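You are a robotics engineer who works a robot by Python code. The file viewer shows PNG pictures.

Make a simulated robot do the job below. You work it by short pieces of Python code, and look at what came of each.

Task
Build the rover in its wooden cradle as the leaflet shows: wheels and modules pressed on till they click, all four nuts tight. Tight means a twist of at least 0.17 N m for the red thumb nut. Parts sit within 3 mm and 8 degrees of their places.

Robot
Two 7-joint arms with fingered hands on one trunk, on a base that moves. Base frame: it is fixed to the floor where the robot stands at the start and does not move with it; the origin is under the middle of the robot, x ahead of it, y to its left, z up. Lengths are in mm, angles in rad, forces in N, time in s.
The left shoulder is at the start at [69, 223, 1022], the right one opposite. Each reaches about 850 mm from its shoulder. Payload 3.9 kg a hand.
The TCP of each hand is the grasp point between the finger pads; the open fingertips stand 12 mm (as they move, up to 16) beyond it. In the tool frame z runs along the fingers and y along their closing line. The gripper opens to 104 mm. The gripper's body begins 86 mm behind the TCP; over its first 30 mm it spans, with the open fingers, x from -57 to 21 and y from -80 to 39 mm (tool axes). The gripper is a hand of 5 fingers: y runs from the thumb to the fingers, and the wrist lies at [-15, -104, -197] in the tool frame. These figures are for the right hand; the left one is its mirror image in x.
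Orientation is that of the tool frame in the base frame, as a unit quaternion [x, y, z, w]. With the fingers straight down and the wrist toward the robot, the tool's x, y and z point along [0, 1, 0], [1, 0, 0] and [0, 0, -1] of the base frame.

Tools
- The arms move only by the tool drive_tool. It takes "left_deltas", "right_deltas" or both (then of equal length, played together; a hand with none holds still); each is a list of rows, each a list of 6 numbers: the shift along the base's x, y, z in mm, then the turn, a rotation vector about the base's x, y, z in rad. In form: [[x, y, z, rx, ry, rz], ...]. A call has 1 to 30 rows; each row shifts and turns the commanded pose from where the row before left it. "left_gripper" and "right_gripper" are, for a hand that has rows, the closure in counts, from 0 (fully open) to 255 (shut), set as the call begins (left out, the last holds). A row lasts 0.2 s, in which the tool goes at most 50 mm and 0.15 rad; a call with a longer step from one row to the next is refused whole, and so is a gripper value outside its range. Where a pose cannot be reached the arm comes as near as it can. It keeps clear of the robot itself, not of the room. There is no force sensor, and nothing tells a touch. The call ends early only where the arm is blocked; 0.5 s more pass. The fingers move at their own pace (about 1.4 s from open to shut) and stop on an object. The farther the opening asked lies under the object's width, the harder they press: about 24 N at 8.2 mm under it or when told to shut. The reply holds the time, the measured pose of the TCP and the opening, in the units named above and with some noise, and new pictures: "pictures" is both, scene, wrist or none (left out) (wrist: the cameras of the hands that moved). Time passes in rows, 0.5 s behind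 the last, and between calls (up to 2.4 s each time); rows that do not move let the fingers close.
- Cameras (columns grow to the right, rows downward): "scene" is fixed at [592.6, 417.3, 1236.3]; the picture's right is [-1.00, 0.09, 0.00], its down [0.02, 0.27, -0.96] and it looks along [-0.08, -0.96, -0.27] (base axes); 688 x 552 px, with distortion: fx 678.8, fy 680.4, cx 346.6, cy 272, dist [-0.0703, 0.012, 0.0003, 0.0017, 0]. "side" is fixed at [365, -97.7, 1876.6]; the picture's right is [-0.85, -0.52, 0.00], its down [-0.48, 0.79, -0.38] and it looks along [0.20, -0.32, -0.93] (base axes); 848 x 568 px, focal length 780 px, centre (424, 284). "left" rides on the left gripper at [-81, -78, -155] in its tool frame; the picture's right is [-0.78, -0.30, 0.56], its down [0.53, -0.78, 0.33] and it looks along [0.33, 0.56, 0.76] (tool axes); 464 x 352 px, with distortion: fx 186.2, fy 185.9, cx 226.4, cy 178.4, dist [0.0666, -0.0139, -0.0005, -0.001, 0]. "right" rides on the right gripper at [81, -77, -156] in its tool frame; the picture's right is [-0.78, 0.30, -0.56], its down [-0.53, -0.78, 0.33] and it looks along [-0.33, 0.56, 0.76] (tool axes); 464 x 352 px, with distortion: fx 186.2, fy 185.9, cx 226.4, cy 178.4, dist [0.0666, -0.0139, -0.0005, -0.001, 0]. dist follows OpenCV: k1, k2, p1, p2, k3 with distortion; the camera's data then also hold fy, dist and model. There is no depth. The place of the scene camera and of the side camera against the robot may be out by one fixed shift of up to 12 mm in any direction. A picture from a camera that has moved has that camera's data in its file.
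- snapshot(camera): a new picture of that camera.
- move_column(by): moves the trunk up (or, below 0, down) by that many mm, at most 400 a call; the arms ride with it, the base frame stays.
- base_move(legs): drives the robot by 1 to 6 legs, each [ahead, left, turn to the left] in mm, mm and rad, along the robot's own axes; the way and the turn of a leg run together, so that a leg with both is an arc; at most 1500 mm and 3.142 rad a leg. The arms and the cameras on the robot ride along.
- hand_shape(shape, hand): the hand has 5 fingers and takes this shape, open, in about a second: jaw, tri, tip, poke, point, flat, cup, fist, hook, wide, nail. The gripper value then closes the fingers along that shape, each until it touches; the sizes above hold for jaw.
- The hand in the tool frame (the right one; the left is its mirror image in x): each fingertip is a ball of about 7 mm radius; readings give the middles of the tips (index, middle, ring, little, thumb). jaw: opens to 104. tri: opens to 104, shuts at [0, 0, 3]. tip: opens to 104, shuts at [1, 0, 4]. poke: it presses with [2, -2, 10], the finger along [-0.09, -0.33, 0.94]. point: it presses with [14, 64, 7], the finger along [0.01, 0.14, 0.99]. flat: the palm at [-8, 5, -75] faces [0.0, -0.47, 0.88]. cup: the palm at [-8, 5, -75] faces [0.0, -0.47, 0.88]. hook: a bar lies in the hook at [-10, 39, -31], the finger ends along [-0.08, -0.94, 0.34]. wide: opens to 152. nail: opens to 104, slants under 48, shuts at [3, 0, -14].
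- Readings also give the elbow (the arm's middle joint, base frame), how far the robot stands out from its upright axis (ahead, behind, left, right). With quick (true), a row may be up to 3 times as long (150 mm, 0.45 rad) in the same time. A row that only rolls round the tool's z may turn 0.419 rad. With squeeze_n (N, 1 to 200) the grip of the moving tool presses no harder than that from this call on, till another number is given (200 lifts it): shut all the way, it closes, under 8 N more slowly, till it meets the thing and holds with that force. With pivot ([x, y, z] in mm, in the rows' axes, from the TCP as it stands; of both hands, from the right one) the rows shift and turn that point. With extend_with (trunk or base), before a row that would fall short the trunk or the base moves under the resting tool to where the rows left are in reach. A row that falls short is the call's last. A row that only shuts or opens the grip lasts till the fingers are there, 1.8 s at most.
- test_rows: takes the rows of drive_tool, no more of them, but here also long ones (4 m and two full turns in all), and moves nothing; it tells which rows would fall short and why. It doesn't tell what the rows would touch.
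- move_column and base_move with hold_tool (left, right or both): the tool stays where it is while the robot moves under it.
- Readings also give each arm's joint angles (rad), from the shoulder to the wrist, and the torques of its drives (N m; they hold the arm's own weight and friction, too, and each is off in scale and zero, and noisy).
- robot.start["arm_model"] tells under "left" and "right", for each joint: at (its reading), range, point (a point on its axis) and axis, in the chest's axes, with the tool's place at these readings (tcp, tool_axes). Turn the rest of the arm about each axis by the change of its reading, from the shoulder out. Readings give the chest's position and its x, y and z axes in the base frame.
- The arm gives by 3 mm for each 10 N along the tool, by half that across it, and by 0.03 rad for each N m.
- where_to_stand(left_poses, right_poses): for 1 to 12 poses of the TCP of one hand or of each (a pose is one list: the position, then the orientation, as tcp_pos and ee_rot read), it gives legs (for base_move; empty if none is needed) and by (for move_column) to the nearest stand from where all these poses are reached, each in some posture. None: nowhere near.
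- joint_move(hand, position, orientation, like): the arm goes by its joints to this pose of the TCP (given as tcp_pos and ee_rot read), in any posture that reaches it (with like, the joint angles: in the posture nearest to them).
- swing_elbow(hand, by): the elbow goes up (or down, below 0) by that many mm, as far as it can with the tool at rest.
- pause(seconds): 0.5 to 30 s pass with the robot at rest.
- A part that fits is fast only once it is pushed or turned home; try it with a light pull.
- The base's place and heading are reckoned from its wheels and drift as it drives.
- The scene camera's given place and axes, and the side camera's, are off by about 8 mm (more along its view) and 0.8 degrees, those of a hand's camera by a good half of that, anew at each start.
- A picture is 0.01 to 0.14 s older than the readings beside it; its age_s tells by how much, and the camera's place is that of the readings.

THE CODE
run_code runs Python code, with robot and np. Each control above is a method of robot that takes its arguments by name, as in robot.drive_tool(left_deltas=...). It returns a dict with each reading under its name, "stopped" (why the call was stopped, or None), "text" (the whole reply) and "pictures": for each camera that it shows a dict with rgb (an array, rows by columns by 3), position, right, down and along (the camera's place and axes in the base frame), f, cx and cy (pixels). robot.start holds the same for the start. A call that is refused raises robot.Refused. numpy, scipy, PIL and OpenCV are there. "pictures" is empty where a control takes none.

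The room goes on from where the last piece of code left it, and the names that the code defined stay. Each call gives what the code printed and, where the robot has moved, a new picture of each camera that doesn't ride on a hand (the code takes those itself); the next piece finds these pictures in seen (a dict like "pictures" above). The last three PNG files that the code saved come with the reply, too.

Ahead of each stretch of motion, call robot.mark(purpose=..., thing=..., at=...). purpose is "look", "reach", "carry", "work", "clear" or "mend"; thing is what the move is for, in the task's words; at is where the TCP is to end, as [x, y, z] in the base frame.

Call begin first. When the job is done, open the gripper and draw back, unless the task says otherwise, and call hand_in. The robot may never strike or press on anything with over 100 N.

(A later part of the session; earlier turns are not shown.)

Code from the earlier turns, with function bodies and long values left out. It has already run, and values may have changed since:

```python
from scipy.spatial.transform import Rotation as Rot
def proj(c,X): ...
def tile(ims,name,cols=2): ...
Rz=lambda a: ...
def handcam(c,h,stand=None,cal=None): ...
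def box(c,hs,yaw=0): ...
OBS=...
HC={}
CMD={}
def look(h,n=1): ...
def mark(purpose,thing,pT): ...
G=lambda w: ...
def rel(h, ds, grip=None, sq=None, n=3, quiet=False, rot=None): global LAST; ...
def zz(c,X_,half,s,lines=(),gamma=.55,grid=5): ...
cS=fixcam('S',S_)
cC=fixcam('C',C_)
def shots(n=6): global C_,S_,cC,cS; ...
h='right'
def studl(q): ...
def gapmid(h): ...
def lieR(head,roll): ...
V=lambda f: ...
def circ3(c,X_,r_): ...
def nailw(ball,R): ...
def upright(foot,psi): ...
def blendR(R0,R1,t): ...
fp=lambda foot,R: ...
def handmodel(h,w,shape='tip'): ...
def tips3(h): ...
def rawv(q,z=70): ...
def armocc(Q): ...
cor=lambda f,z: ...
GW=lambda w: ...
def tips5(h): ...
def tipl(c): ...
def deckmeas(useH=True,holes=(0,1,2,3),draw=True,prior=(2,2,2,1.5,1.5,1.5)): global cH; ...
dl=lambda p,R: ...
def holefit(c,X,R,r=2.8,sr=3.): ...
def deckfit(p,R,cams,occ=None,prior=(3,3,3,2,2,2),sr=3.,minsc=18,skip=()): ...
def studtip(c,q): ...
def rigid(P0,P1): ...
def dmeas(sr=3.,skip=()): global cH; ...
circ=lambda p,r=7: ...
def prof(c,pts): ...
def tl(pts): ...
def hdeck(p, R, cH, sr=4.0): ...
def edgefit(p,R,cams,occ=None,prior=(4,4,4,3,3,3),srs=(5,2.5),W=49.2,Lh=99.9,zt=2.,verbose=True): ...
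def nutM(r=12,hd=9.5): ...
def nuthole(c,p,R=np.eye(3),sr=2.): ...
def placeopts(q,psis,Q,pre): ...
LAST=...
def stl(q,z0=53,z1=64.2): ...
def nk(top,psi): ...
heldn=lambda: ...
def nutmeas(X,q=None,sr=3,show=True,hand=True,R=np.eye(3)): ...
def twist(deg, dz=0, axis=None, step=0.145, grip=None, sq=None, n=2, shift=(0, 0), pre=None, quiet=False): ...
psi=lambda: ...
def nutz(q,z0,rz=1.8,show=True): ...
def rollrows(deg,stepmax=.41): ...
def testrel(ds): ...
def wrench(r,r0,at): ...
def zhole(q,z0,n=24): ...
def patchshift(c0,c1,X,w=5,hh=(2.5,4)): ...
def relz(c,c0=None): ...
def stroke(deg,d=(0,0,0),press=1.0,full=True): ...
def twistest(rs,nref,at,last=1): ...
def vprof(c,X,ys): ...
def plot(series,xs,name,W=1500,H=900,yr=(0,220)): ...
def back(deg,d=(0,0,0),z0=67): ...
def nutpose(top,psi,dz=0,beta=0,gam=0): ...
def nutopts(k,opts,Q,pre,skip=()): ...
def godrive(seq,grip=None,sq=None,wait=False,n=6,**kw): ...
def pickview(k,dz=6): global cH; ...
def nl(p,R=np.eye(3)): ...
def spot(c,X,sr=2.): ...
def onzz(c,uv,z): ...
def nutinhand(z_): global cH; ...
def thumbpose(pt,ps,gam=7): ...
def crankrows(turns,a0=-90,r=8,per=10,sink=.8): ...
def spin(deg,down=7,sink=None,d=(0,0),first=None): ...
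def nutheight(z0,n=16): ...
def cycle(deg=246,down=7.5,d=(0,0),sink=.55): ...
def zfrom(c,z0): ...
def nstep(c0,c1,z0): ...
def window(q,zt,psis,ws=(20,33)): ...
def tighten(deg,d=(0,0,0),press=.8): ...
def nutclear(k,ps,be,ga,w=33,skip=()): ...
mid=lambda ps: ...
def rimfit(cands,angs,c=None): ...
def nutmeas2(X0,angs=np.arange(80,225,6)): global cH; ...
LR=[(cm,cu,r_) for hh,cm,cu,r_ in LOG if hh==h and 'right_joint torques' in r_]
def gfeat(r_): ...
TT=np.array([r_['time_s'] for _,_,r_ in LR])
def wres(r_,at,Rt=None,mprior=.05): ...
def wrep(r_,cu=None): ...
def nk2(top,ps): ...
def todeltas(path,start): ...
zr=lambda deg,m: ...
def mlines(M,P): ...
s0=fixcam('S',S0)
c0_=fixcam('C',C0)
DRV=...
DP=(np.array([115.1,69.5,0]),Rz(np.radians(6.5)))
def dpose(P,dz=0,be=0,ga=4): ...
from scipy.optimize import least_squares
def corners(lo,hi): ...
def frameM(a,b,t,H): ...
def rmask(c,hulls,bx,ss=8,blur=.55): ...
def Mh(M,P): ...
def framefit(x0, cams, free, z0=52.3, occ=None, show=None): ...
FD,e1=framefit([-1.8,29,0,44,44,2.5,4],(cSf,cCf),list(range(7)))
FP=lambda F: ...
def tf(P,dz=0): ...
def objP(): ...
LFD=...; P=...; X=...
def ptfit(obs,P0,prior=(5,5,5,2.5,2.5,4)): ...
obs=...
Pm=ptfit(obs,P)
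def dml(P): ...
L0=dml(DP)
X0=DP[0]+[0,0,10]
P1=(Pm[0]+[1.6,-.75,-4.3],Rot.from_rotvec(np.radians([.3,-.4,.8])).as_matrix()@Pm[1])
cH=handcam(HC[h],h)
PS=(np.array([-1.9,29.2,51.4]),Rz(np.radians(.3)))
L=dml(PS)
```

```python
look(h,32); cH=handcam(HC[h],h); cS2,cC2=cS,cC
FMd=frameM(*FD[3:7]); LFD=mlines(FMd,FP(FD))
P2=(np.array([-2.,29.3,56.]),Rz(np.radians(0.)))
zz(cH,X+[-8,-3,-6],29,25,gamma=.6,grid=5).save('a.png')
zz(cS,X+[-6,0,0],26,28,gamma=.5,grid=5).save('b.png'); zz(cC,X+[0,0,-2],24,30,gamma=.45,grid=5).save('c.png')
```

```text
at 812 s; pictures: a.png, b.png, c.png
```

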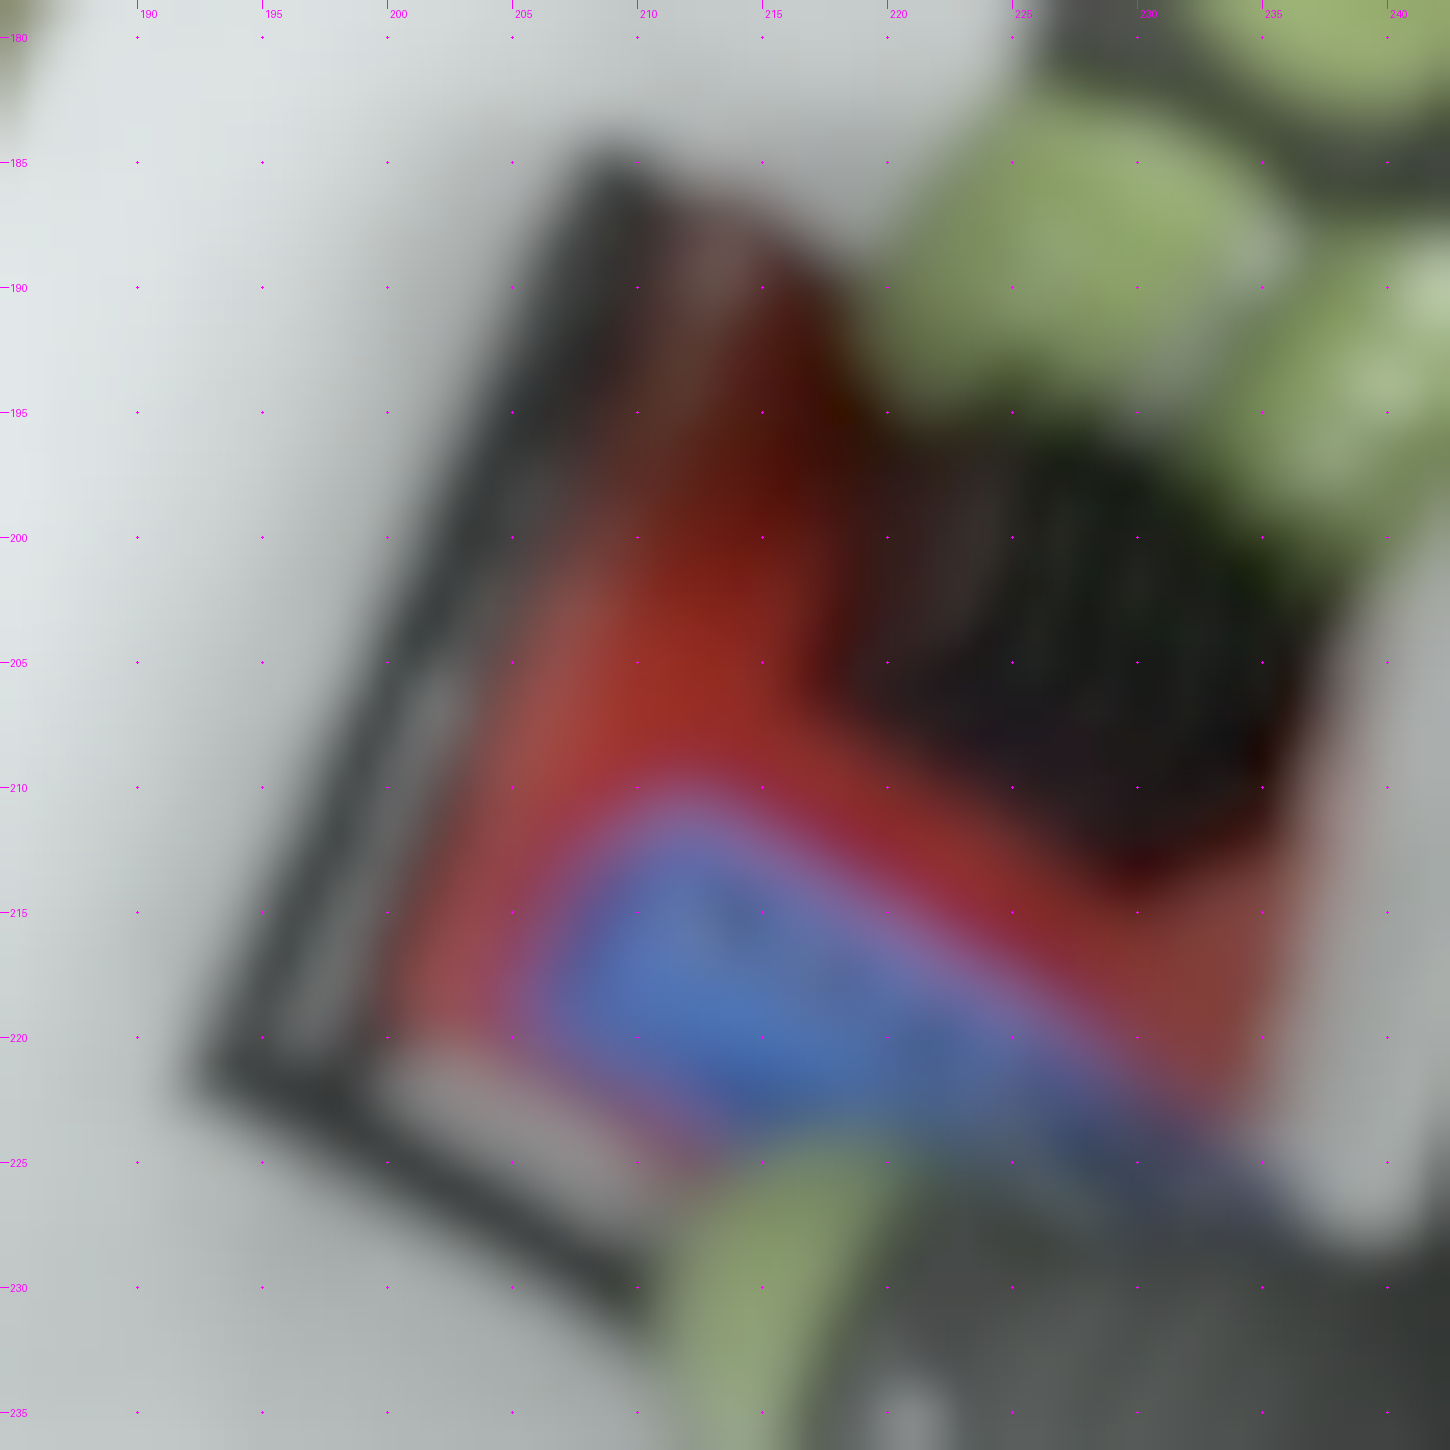

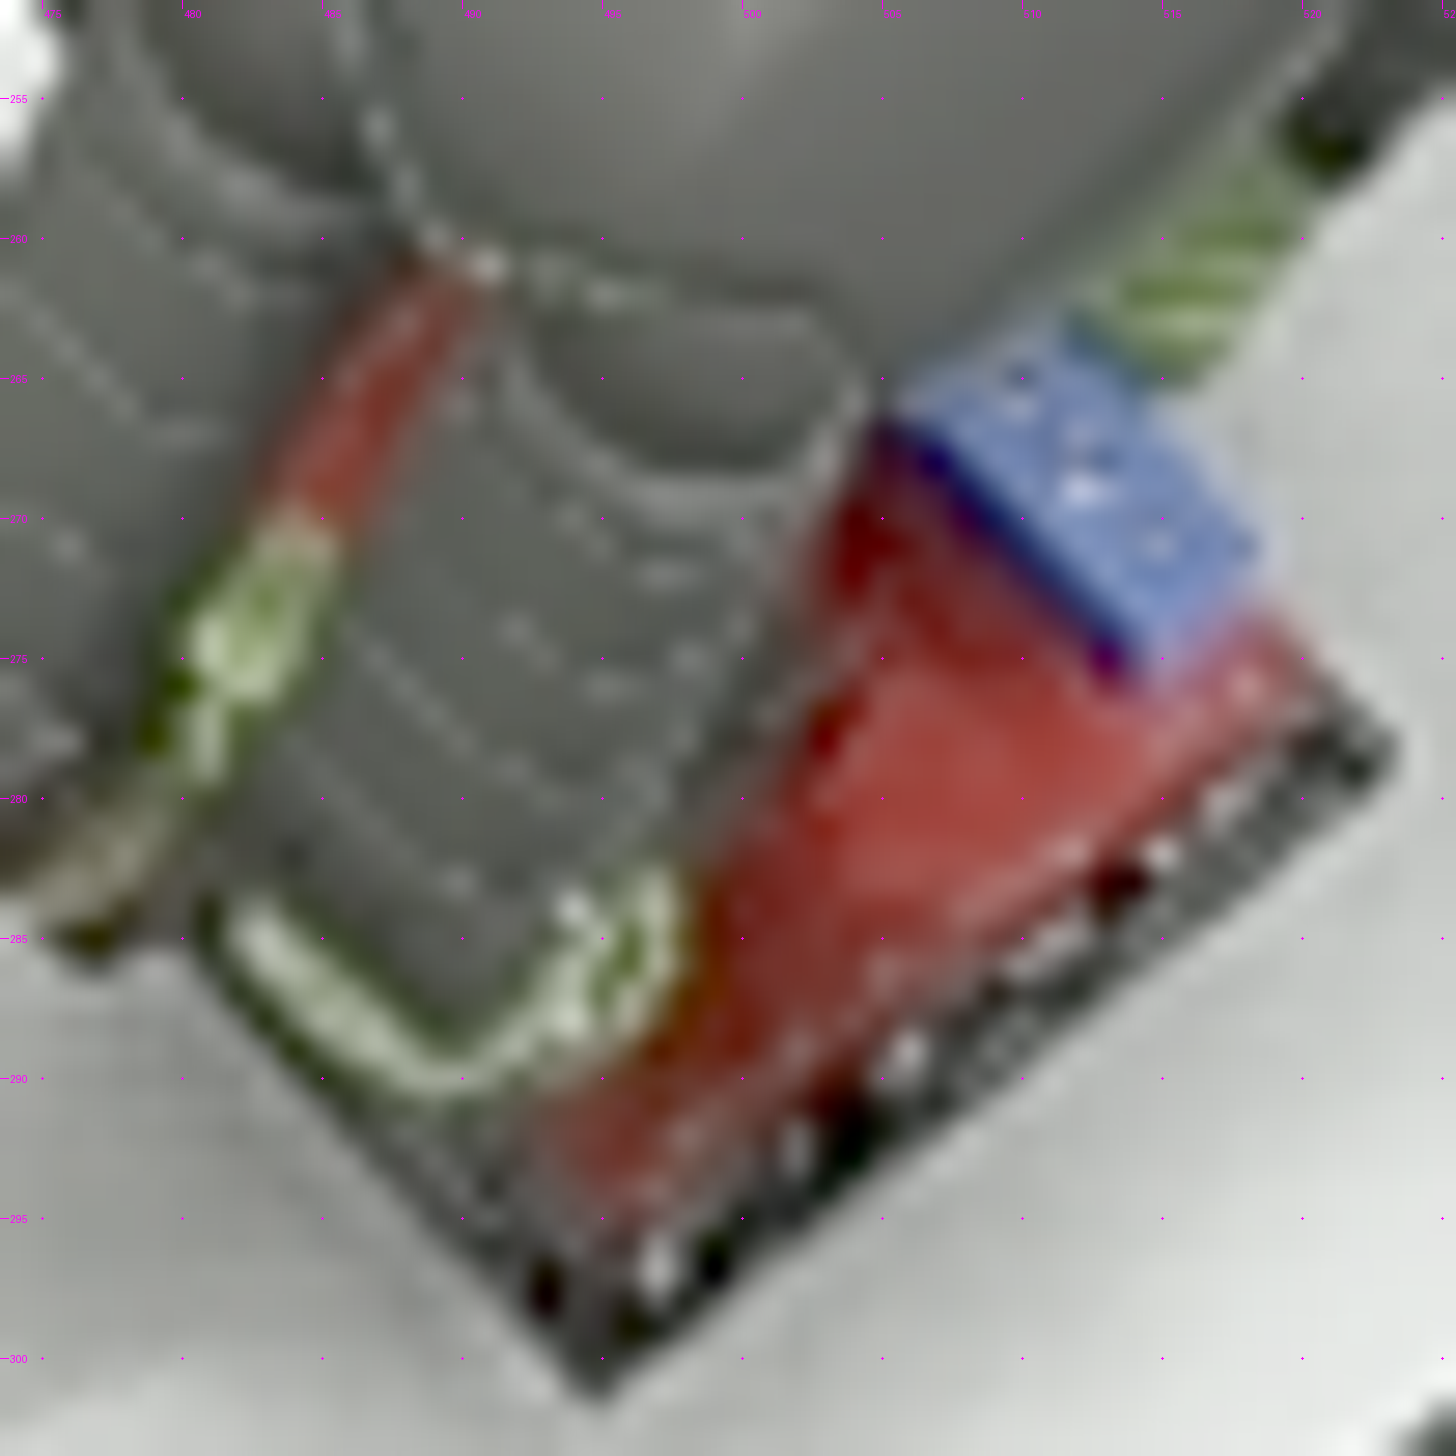

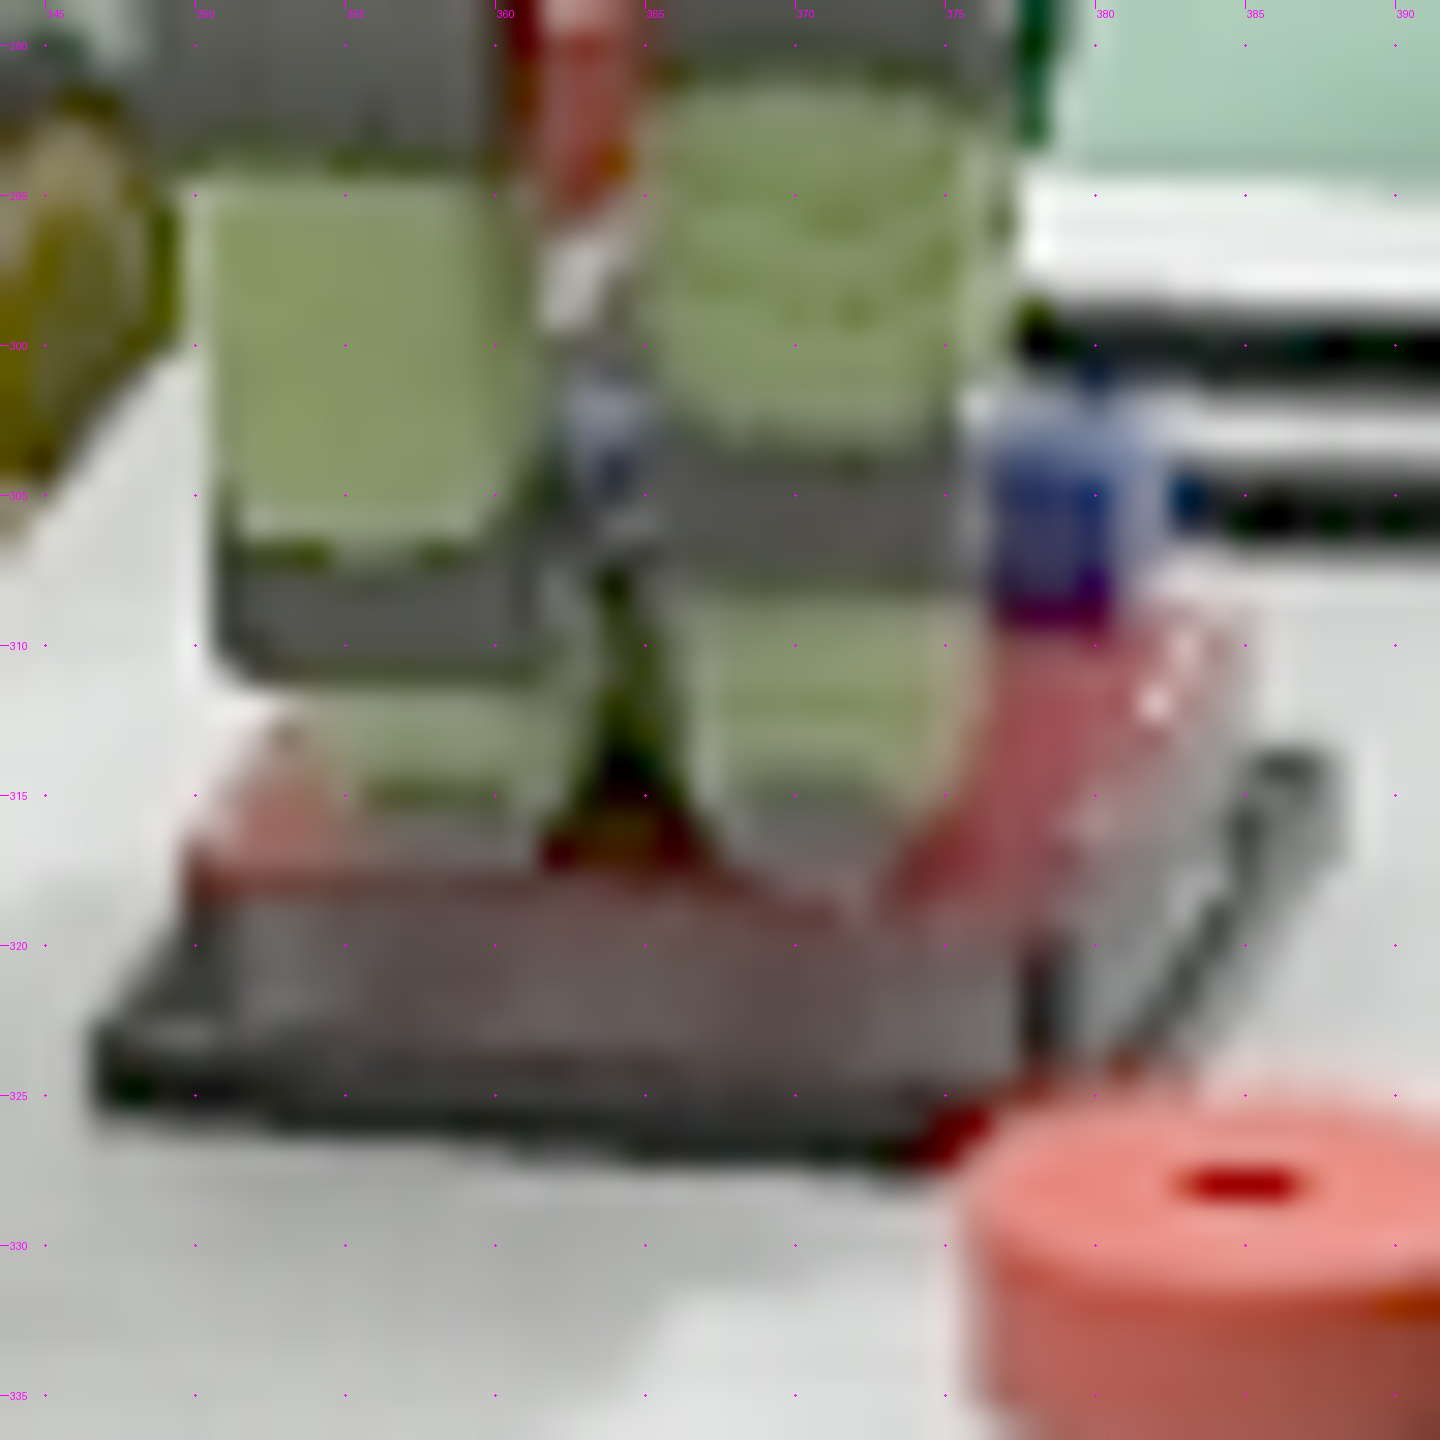

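```python
r=rel(h,[(0,.8,0),(0,.7,0)],n=8); wrep(LAST); print(LAST['right_fingertips'])
shots(24); cH=handcam(HC[h],h)
L=dml(PS); tile([zz(cS,X,30,13,lines=L,gamma=.7,grid=0),zz(cC,X,24,16,lines=L,gamma=.6,grid=0),zz(cH,X,39,10,gamma=.7,grid=0),zz(cC,X,24,16,gamma=.5,grid=0)],'a.png')
```

```text
right t 813.1 at [-1.4 27.  73. ] err [-0.5  -0.15 -0.12] [ 0.11 -0.12  0.37] w 30.7 idx [ 8.8 21.4  3.8] th [  0.5 -22.6   3.3] q [ 1.53  0.53 -1.4   1.74  1.76 -1.03 -0.45]
   model: Ftool [-1.2  0.9 -0. ] twist -0.037 chi2 7.7
[[8.8, 21.4, 3.8], [-8.7, 21.8, 4.1], [-25.3, -3.8, -65.4], [-37.5, -4.3, -70.2], [0.5, -22.6, 3.3]]
at 813 s; pictures: scene, side, a.png
```

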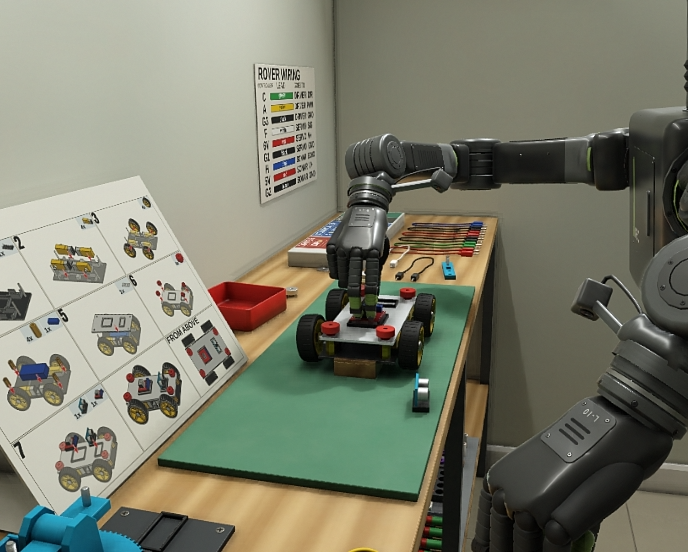

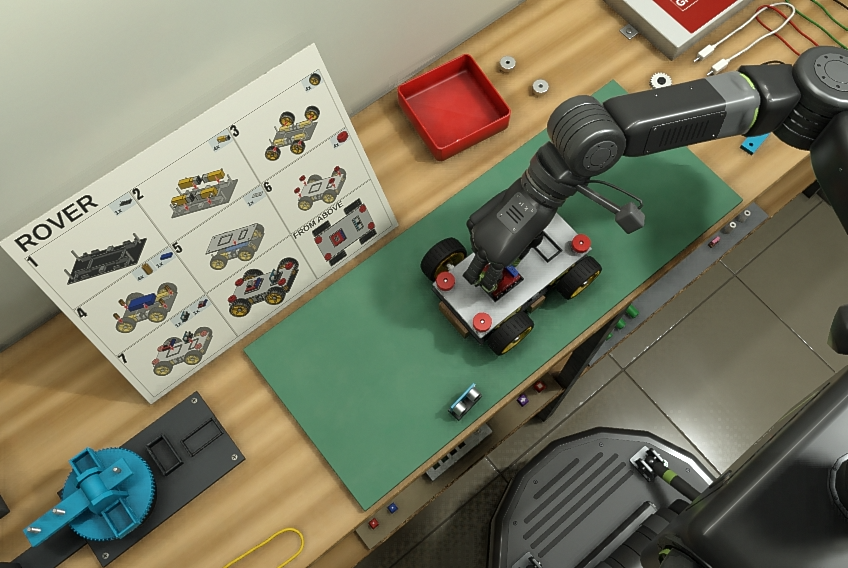

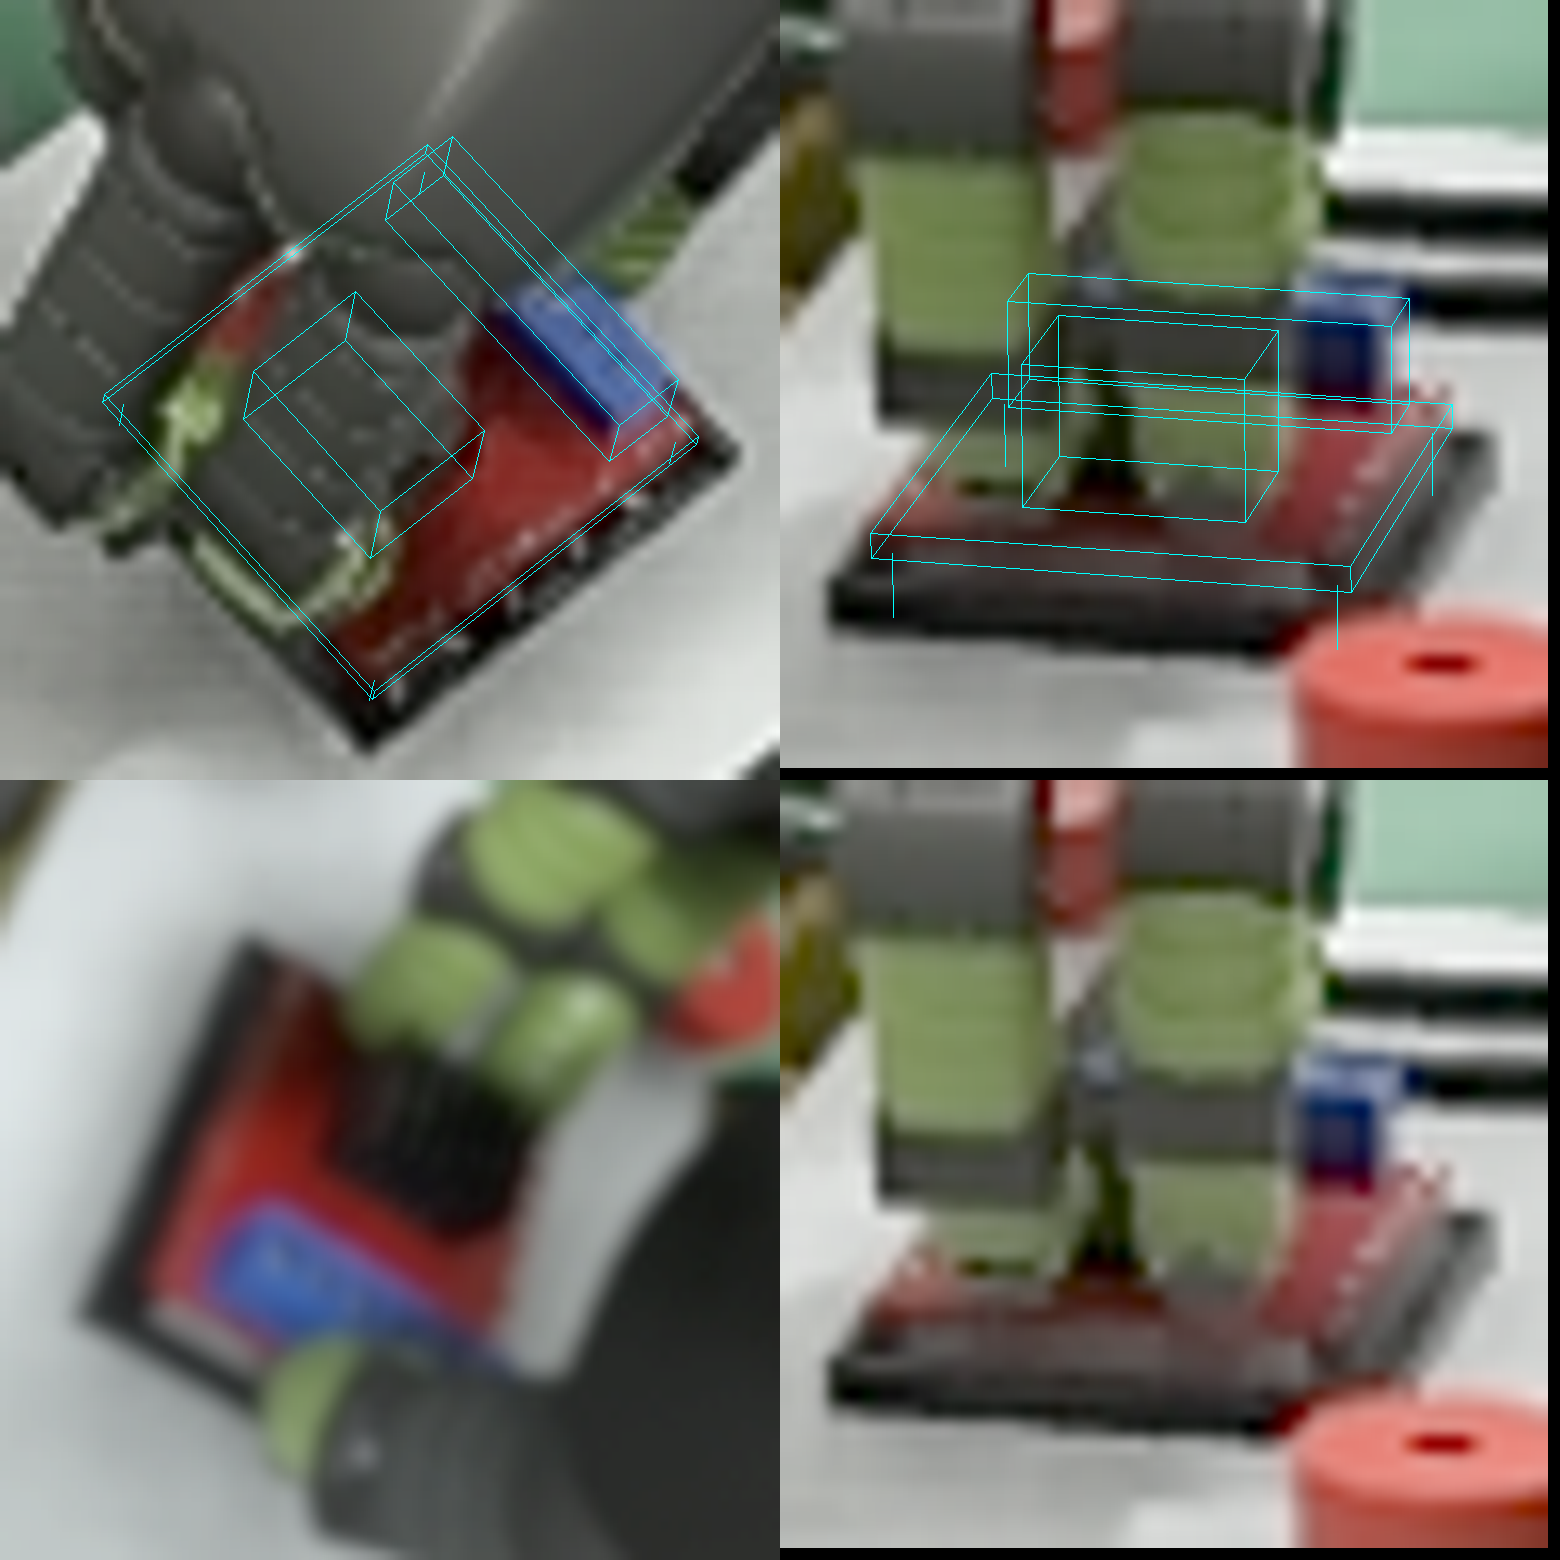

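```python
mark('work','driver module',CMD[h][0]+[0,0,-2])
cS3,cC3=cS,cC
def dview():
    global cH
    shots(24); cH=handcam(HC[h],h); L=dml(PS); tile([zz(cS,X,30,13,lines=L,gamma=.7,grid=0),zz(cC,X,24,16,lines=L,gamma=.6,grid=0),zz(cH,X,39,10,gamma=.7,grid=0),zz(cC,X,24,16,gamma=.5,grid=0)],'a.png')
r=rel(h,[(-.4,-.3,-1.5),(0,0,-2),(0,0,-2),(0,0,-2)],grip=255,sq=200,n=8); wrep(LAST); print(LAST['right_fingertips'])
dview()
```

```text
right t 814.1 at [-1.4 25.8 71.4] err [-0.16 -0.97  5.78] [ 0.29 -0.21  0.27] w 28.6 idx [ 8.8 20.9  3.7] th [  0.5 -22.6   3.3] q [ 1.52  0.54 -1.4   1.74  1.76 -1.02 -0.45]
   model: Ftool [-2.1  1.7  6.4] twist -0.163 chi2 14.5
[[8.8, 20.9, 3.7], [-8.8, 20.8, 3.6], [-25.3, -3.8, -65.4], [-37.5, -4.3, -70.2], [0.5, -22.6, 3.3]]
at 814 s; pictures: scene, side, a.png
```

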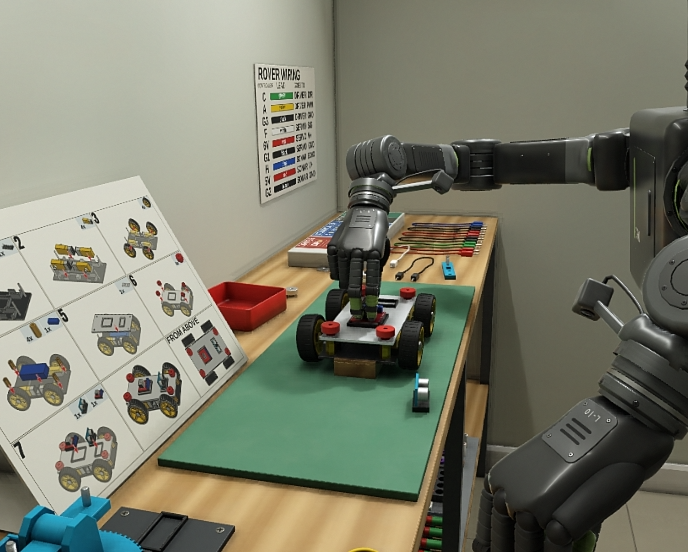

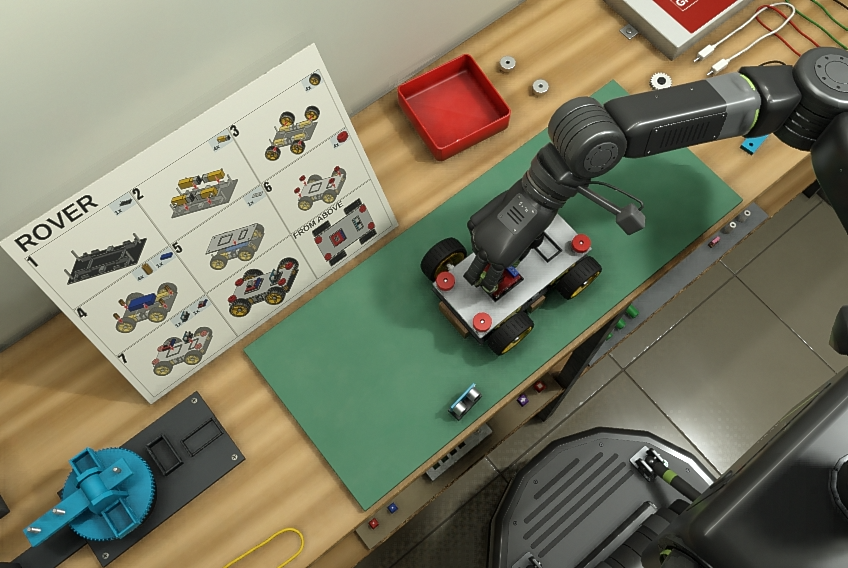

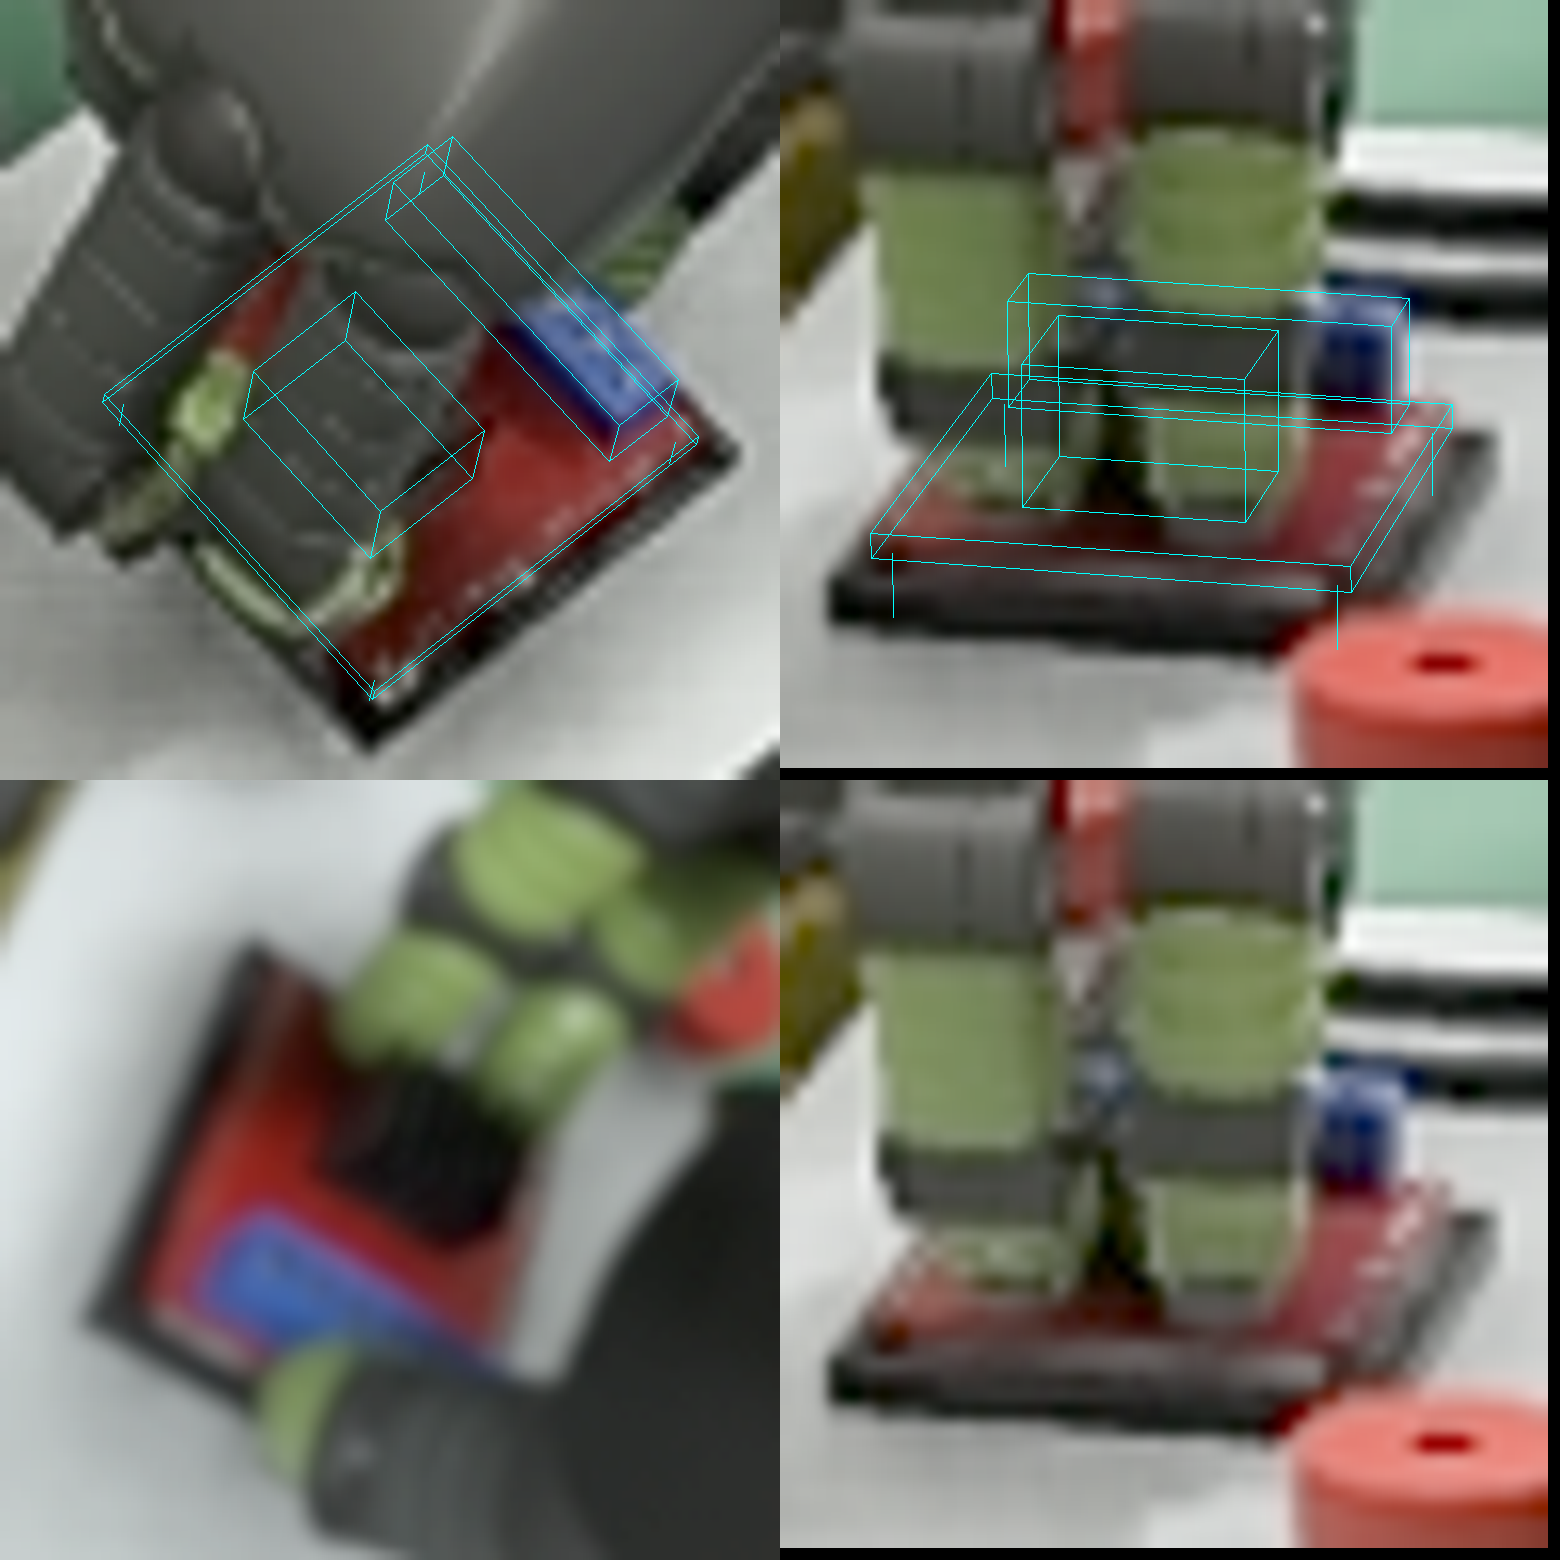

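```python
for i in range(len(LR)):
    cm,cu,r_=LR[i]; x,sd,c2=wres(r_,cu[0],mprior=.3)
    if np.linalg.norm(x[:3])>6: print(TT[i],cu[0].round(0),'F',x[:3].round(1),'err',(cu[0]-cm[0]).round(1))
```

```text
190.9 [ 39. -38.  48.] F [ 1.3  2.  -5.9] err [0.3 1.6 3.5]
211.0 [-72. -60.  38.] F [14.9  4.  -5. ] err [-4.2  1.9  1.2]
213.8 [-63. -64.  38.] F [ 9.4  0.2 -4.9] err [-3.4 -0.1  1.1]
215.3 [-66. -63.  36.] F [-5.9 -4.8  0.5] err [ 5.3 -0.2 -0.2]
230.6 [-65.  61.  39.] F [14.1  1.  -5.3] err [-6.8  0.5  0.1]
248.5 [ 65. -65.  41.] F [-10.    1.9  -1.2] err [ 6.8 -3.3  1.7]
250.4 [ 68. -64.  40.] F [ 8.8 -0.8  1.5] err [-4.3 -1.7  0.4]
265.7 [58. 64. 42.] F [-19.2  -0.4  -0.1] err [ 8.1 -1.9  1.2]
311.6 [-103.  219.   15.] F [ 1.2  2.8 -6.7] err [ 1.1 -1.5  4.4]
315.7 [-103.  219.   14.] F [ 0.4  1.5 -5.9] err [ 0.9 -0.8  3.5]
566.1 [ 14. -62.  86.] F [-1.4 -2.  -6.3] err [-0.8  3.4  3.8]
at 814 s; pictures: none, as the robot has not moved
```

```python
r=rel(h,[(0,0,-2.5),(0,0,-2.5),(0,0,-2.5)],n=8); wrep(LAST); print(LAST['right_fingertips'])
shots(16); cS4,cC4=cS,cC
r=rel(h,[(0,0,6),(0,0,6),(0,0,3),(0,0,2.3)],n=8); wrep(LAST); print(LAST['right_fingertips'])
dview()
tile([zz(c,X+[0,10,-10],45,16,gamma=.6,grid=0) for c in (cC4,cC)],'b.png',cols=1)
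```

```text
right t 814.9 at [-1.4 26.4 71.3] err [-0.14 -0.36 13.24] [ 0.77 -0.28  0.25] w 28.9 idx [ 8.1 21.4  3. ] th [  0.5 -22.6   3.3] q [ 1.52  0.54 -1.4   1.74  1.76 -1.01 -0.46]
   model: Ftool [-1.1  2.6 17.3] twist -0.111 chi2 28.7
[[8.1, 21.4, 3.0], [-8.8, 20.8, 3.6], [-25.3, -3.8, -65.4], [-37.5, -4.3, -70.2], [0.5, -22.6, 3.3]]
right t 815.9 at [-1.8 26.  72.4] err [-0.47 -0.78 -2.97] [-0.13  0.14  0.38] w 27.9 idx [ 8.5 20.6  3.8] th [  0.5 -22.6   3.3] q [ 1.55  0.54 -1.42  1.74  1.78 -1.02 -0.45]
   model: Ftool [ 0.2  0.6 -5.6] twist 0.055 chi2 4.8
[[8.5, 20.6, 3.8], [-9.3, 20.5, 4.1], [-25.3, -3.8, -65.4], [-37.5, -4.3, -70.2], [0.5, -22.6, 3.3]]
at 816 s; pictures: scene, side, a.png
```

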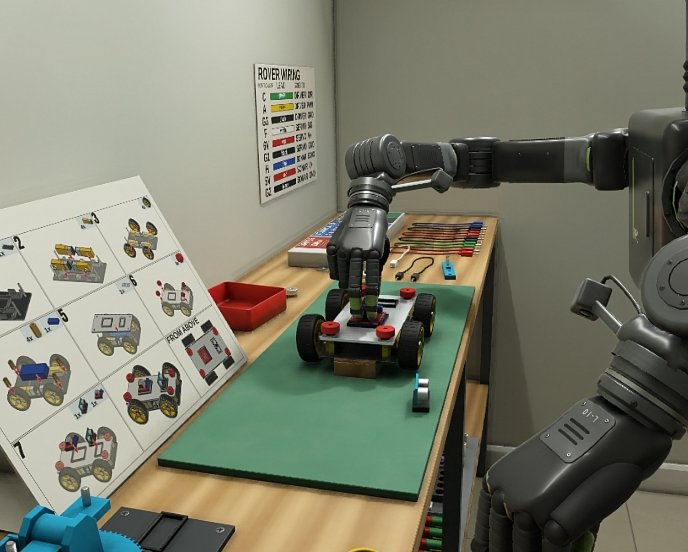

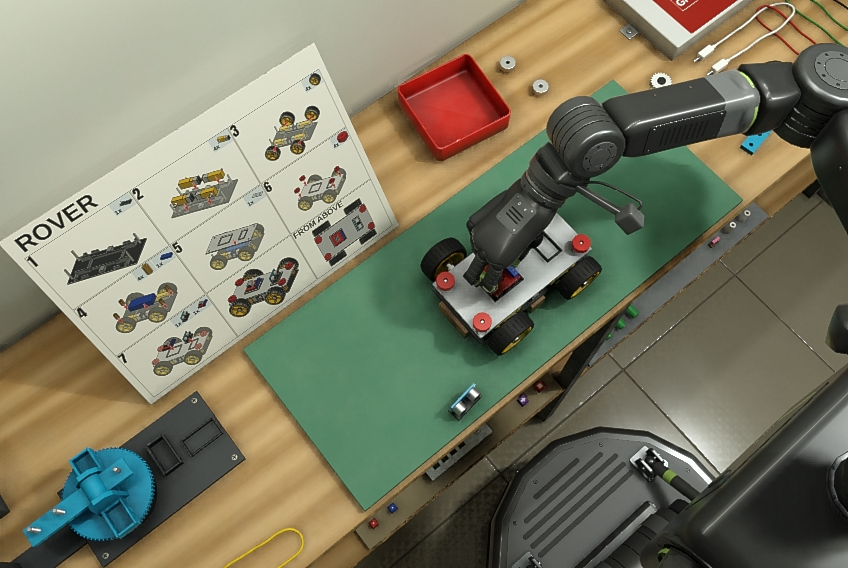

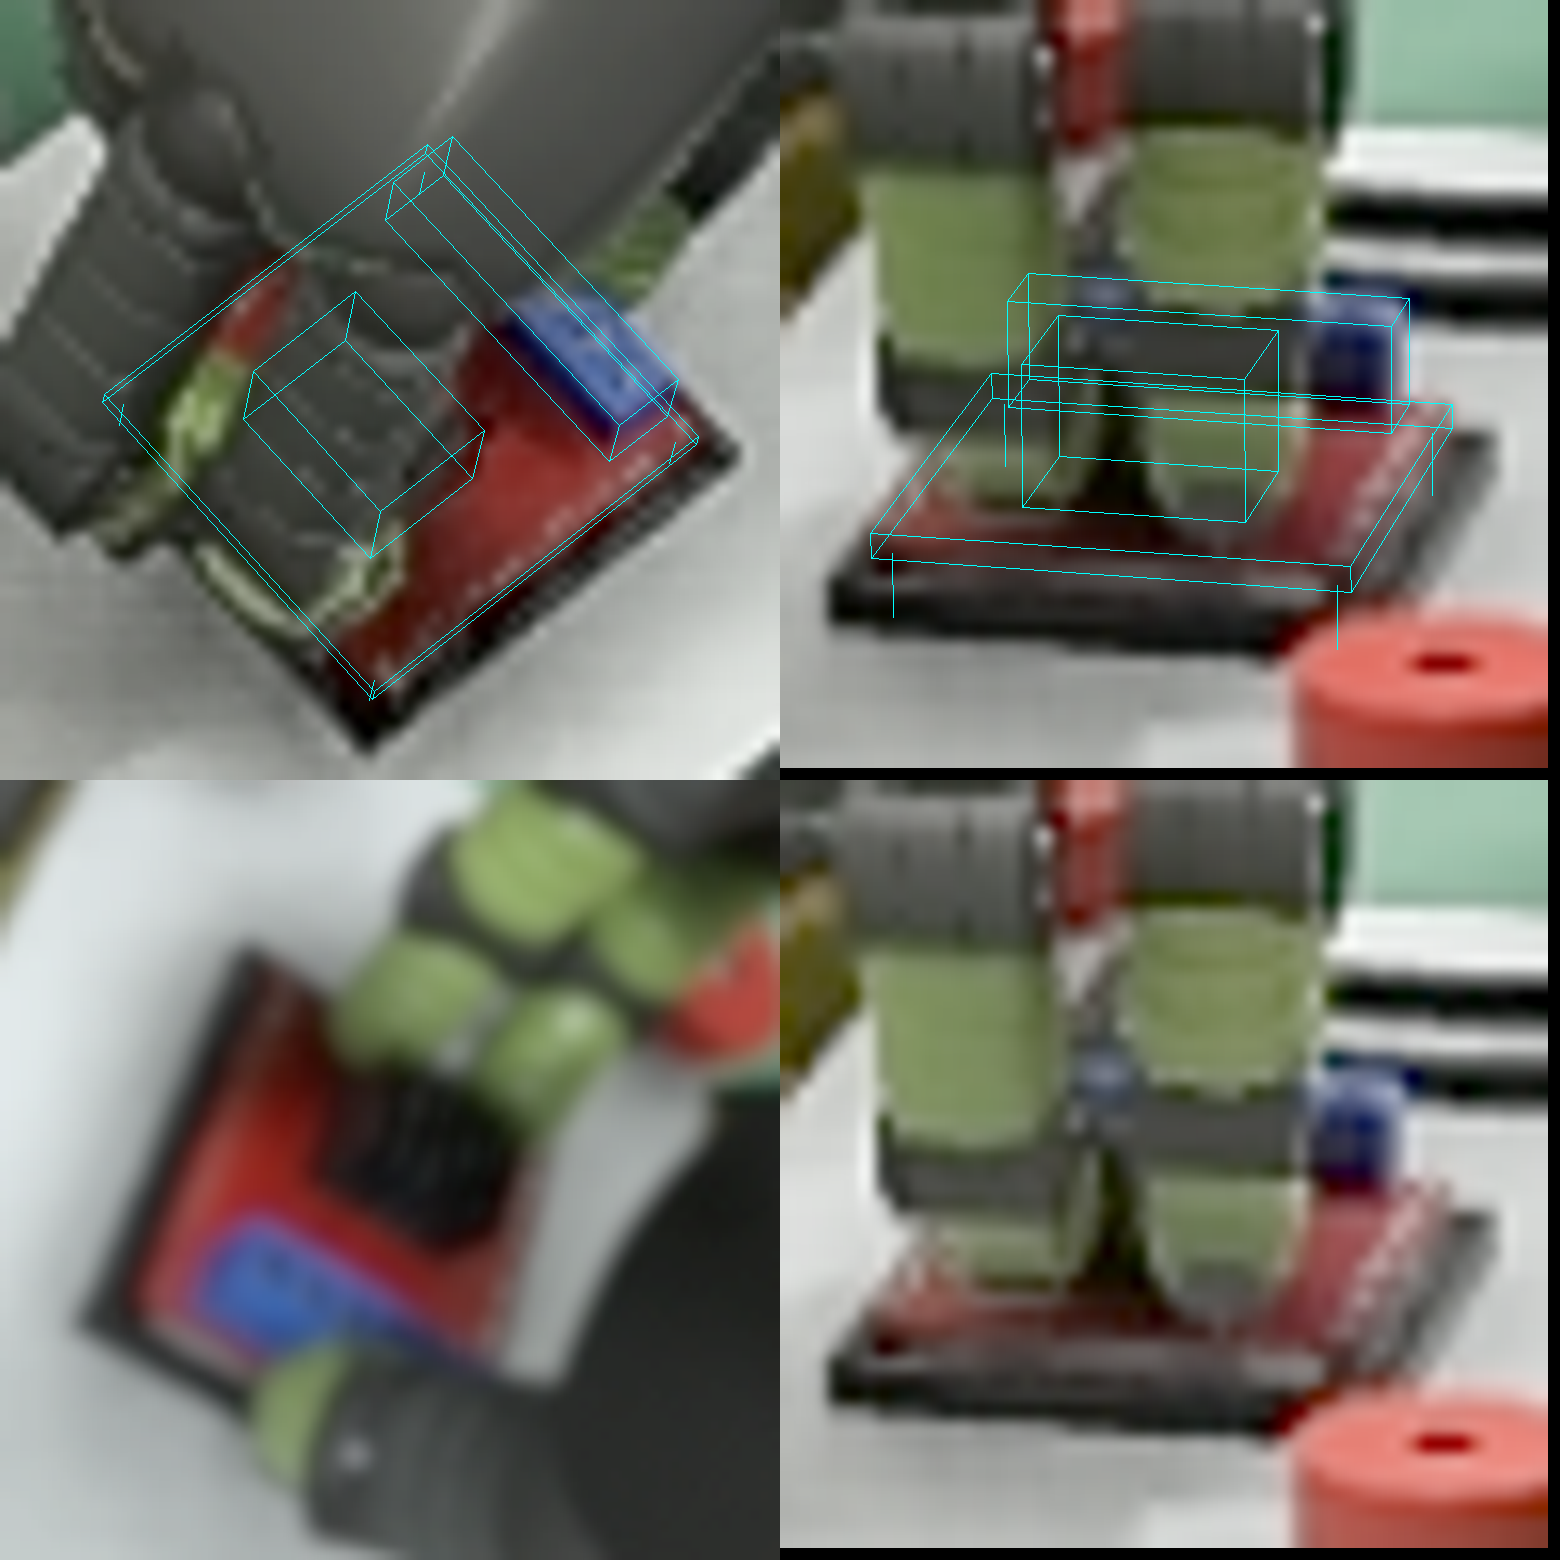

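```python
mark('clear','driver module',CMD[h][0]+[0,0,-2])
r=rel(h,[(0,0,-2),(0,0,0)],grip=G(42),n=4)
OBS['drv']=box((-1.9,29.2,56.4),(21,22,4)); OBS['drvt']=box((-1.9,12.2,65.3),(17.4,4.1,5)); OBS['drvh']=box((-1.9,35.1,66.8),(9.9,7,6.5))
shots(32); XS=np.array([-98,163,14.])
zz(cS,XS,26,28,gamma=.65,grid=5).save('a.png'); zz(cC,XS,26,28,gamma=.55,grid=5).save('b.png')
```

```text
right t 817.6 at [-1.7 25.8 71.2] err [-0.41 -1.06 -2.18] [0.15 0.1  0.36] w 41.2 idx [ 9.1 27.7  4.1] th [ -0.2 -28.5   2.8] q [ 1.54  0.54 -1.42  1.74  1.78 -1.01 -0.45]
at 818 s; pictures: scene, side, a.png, b.png
```

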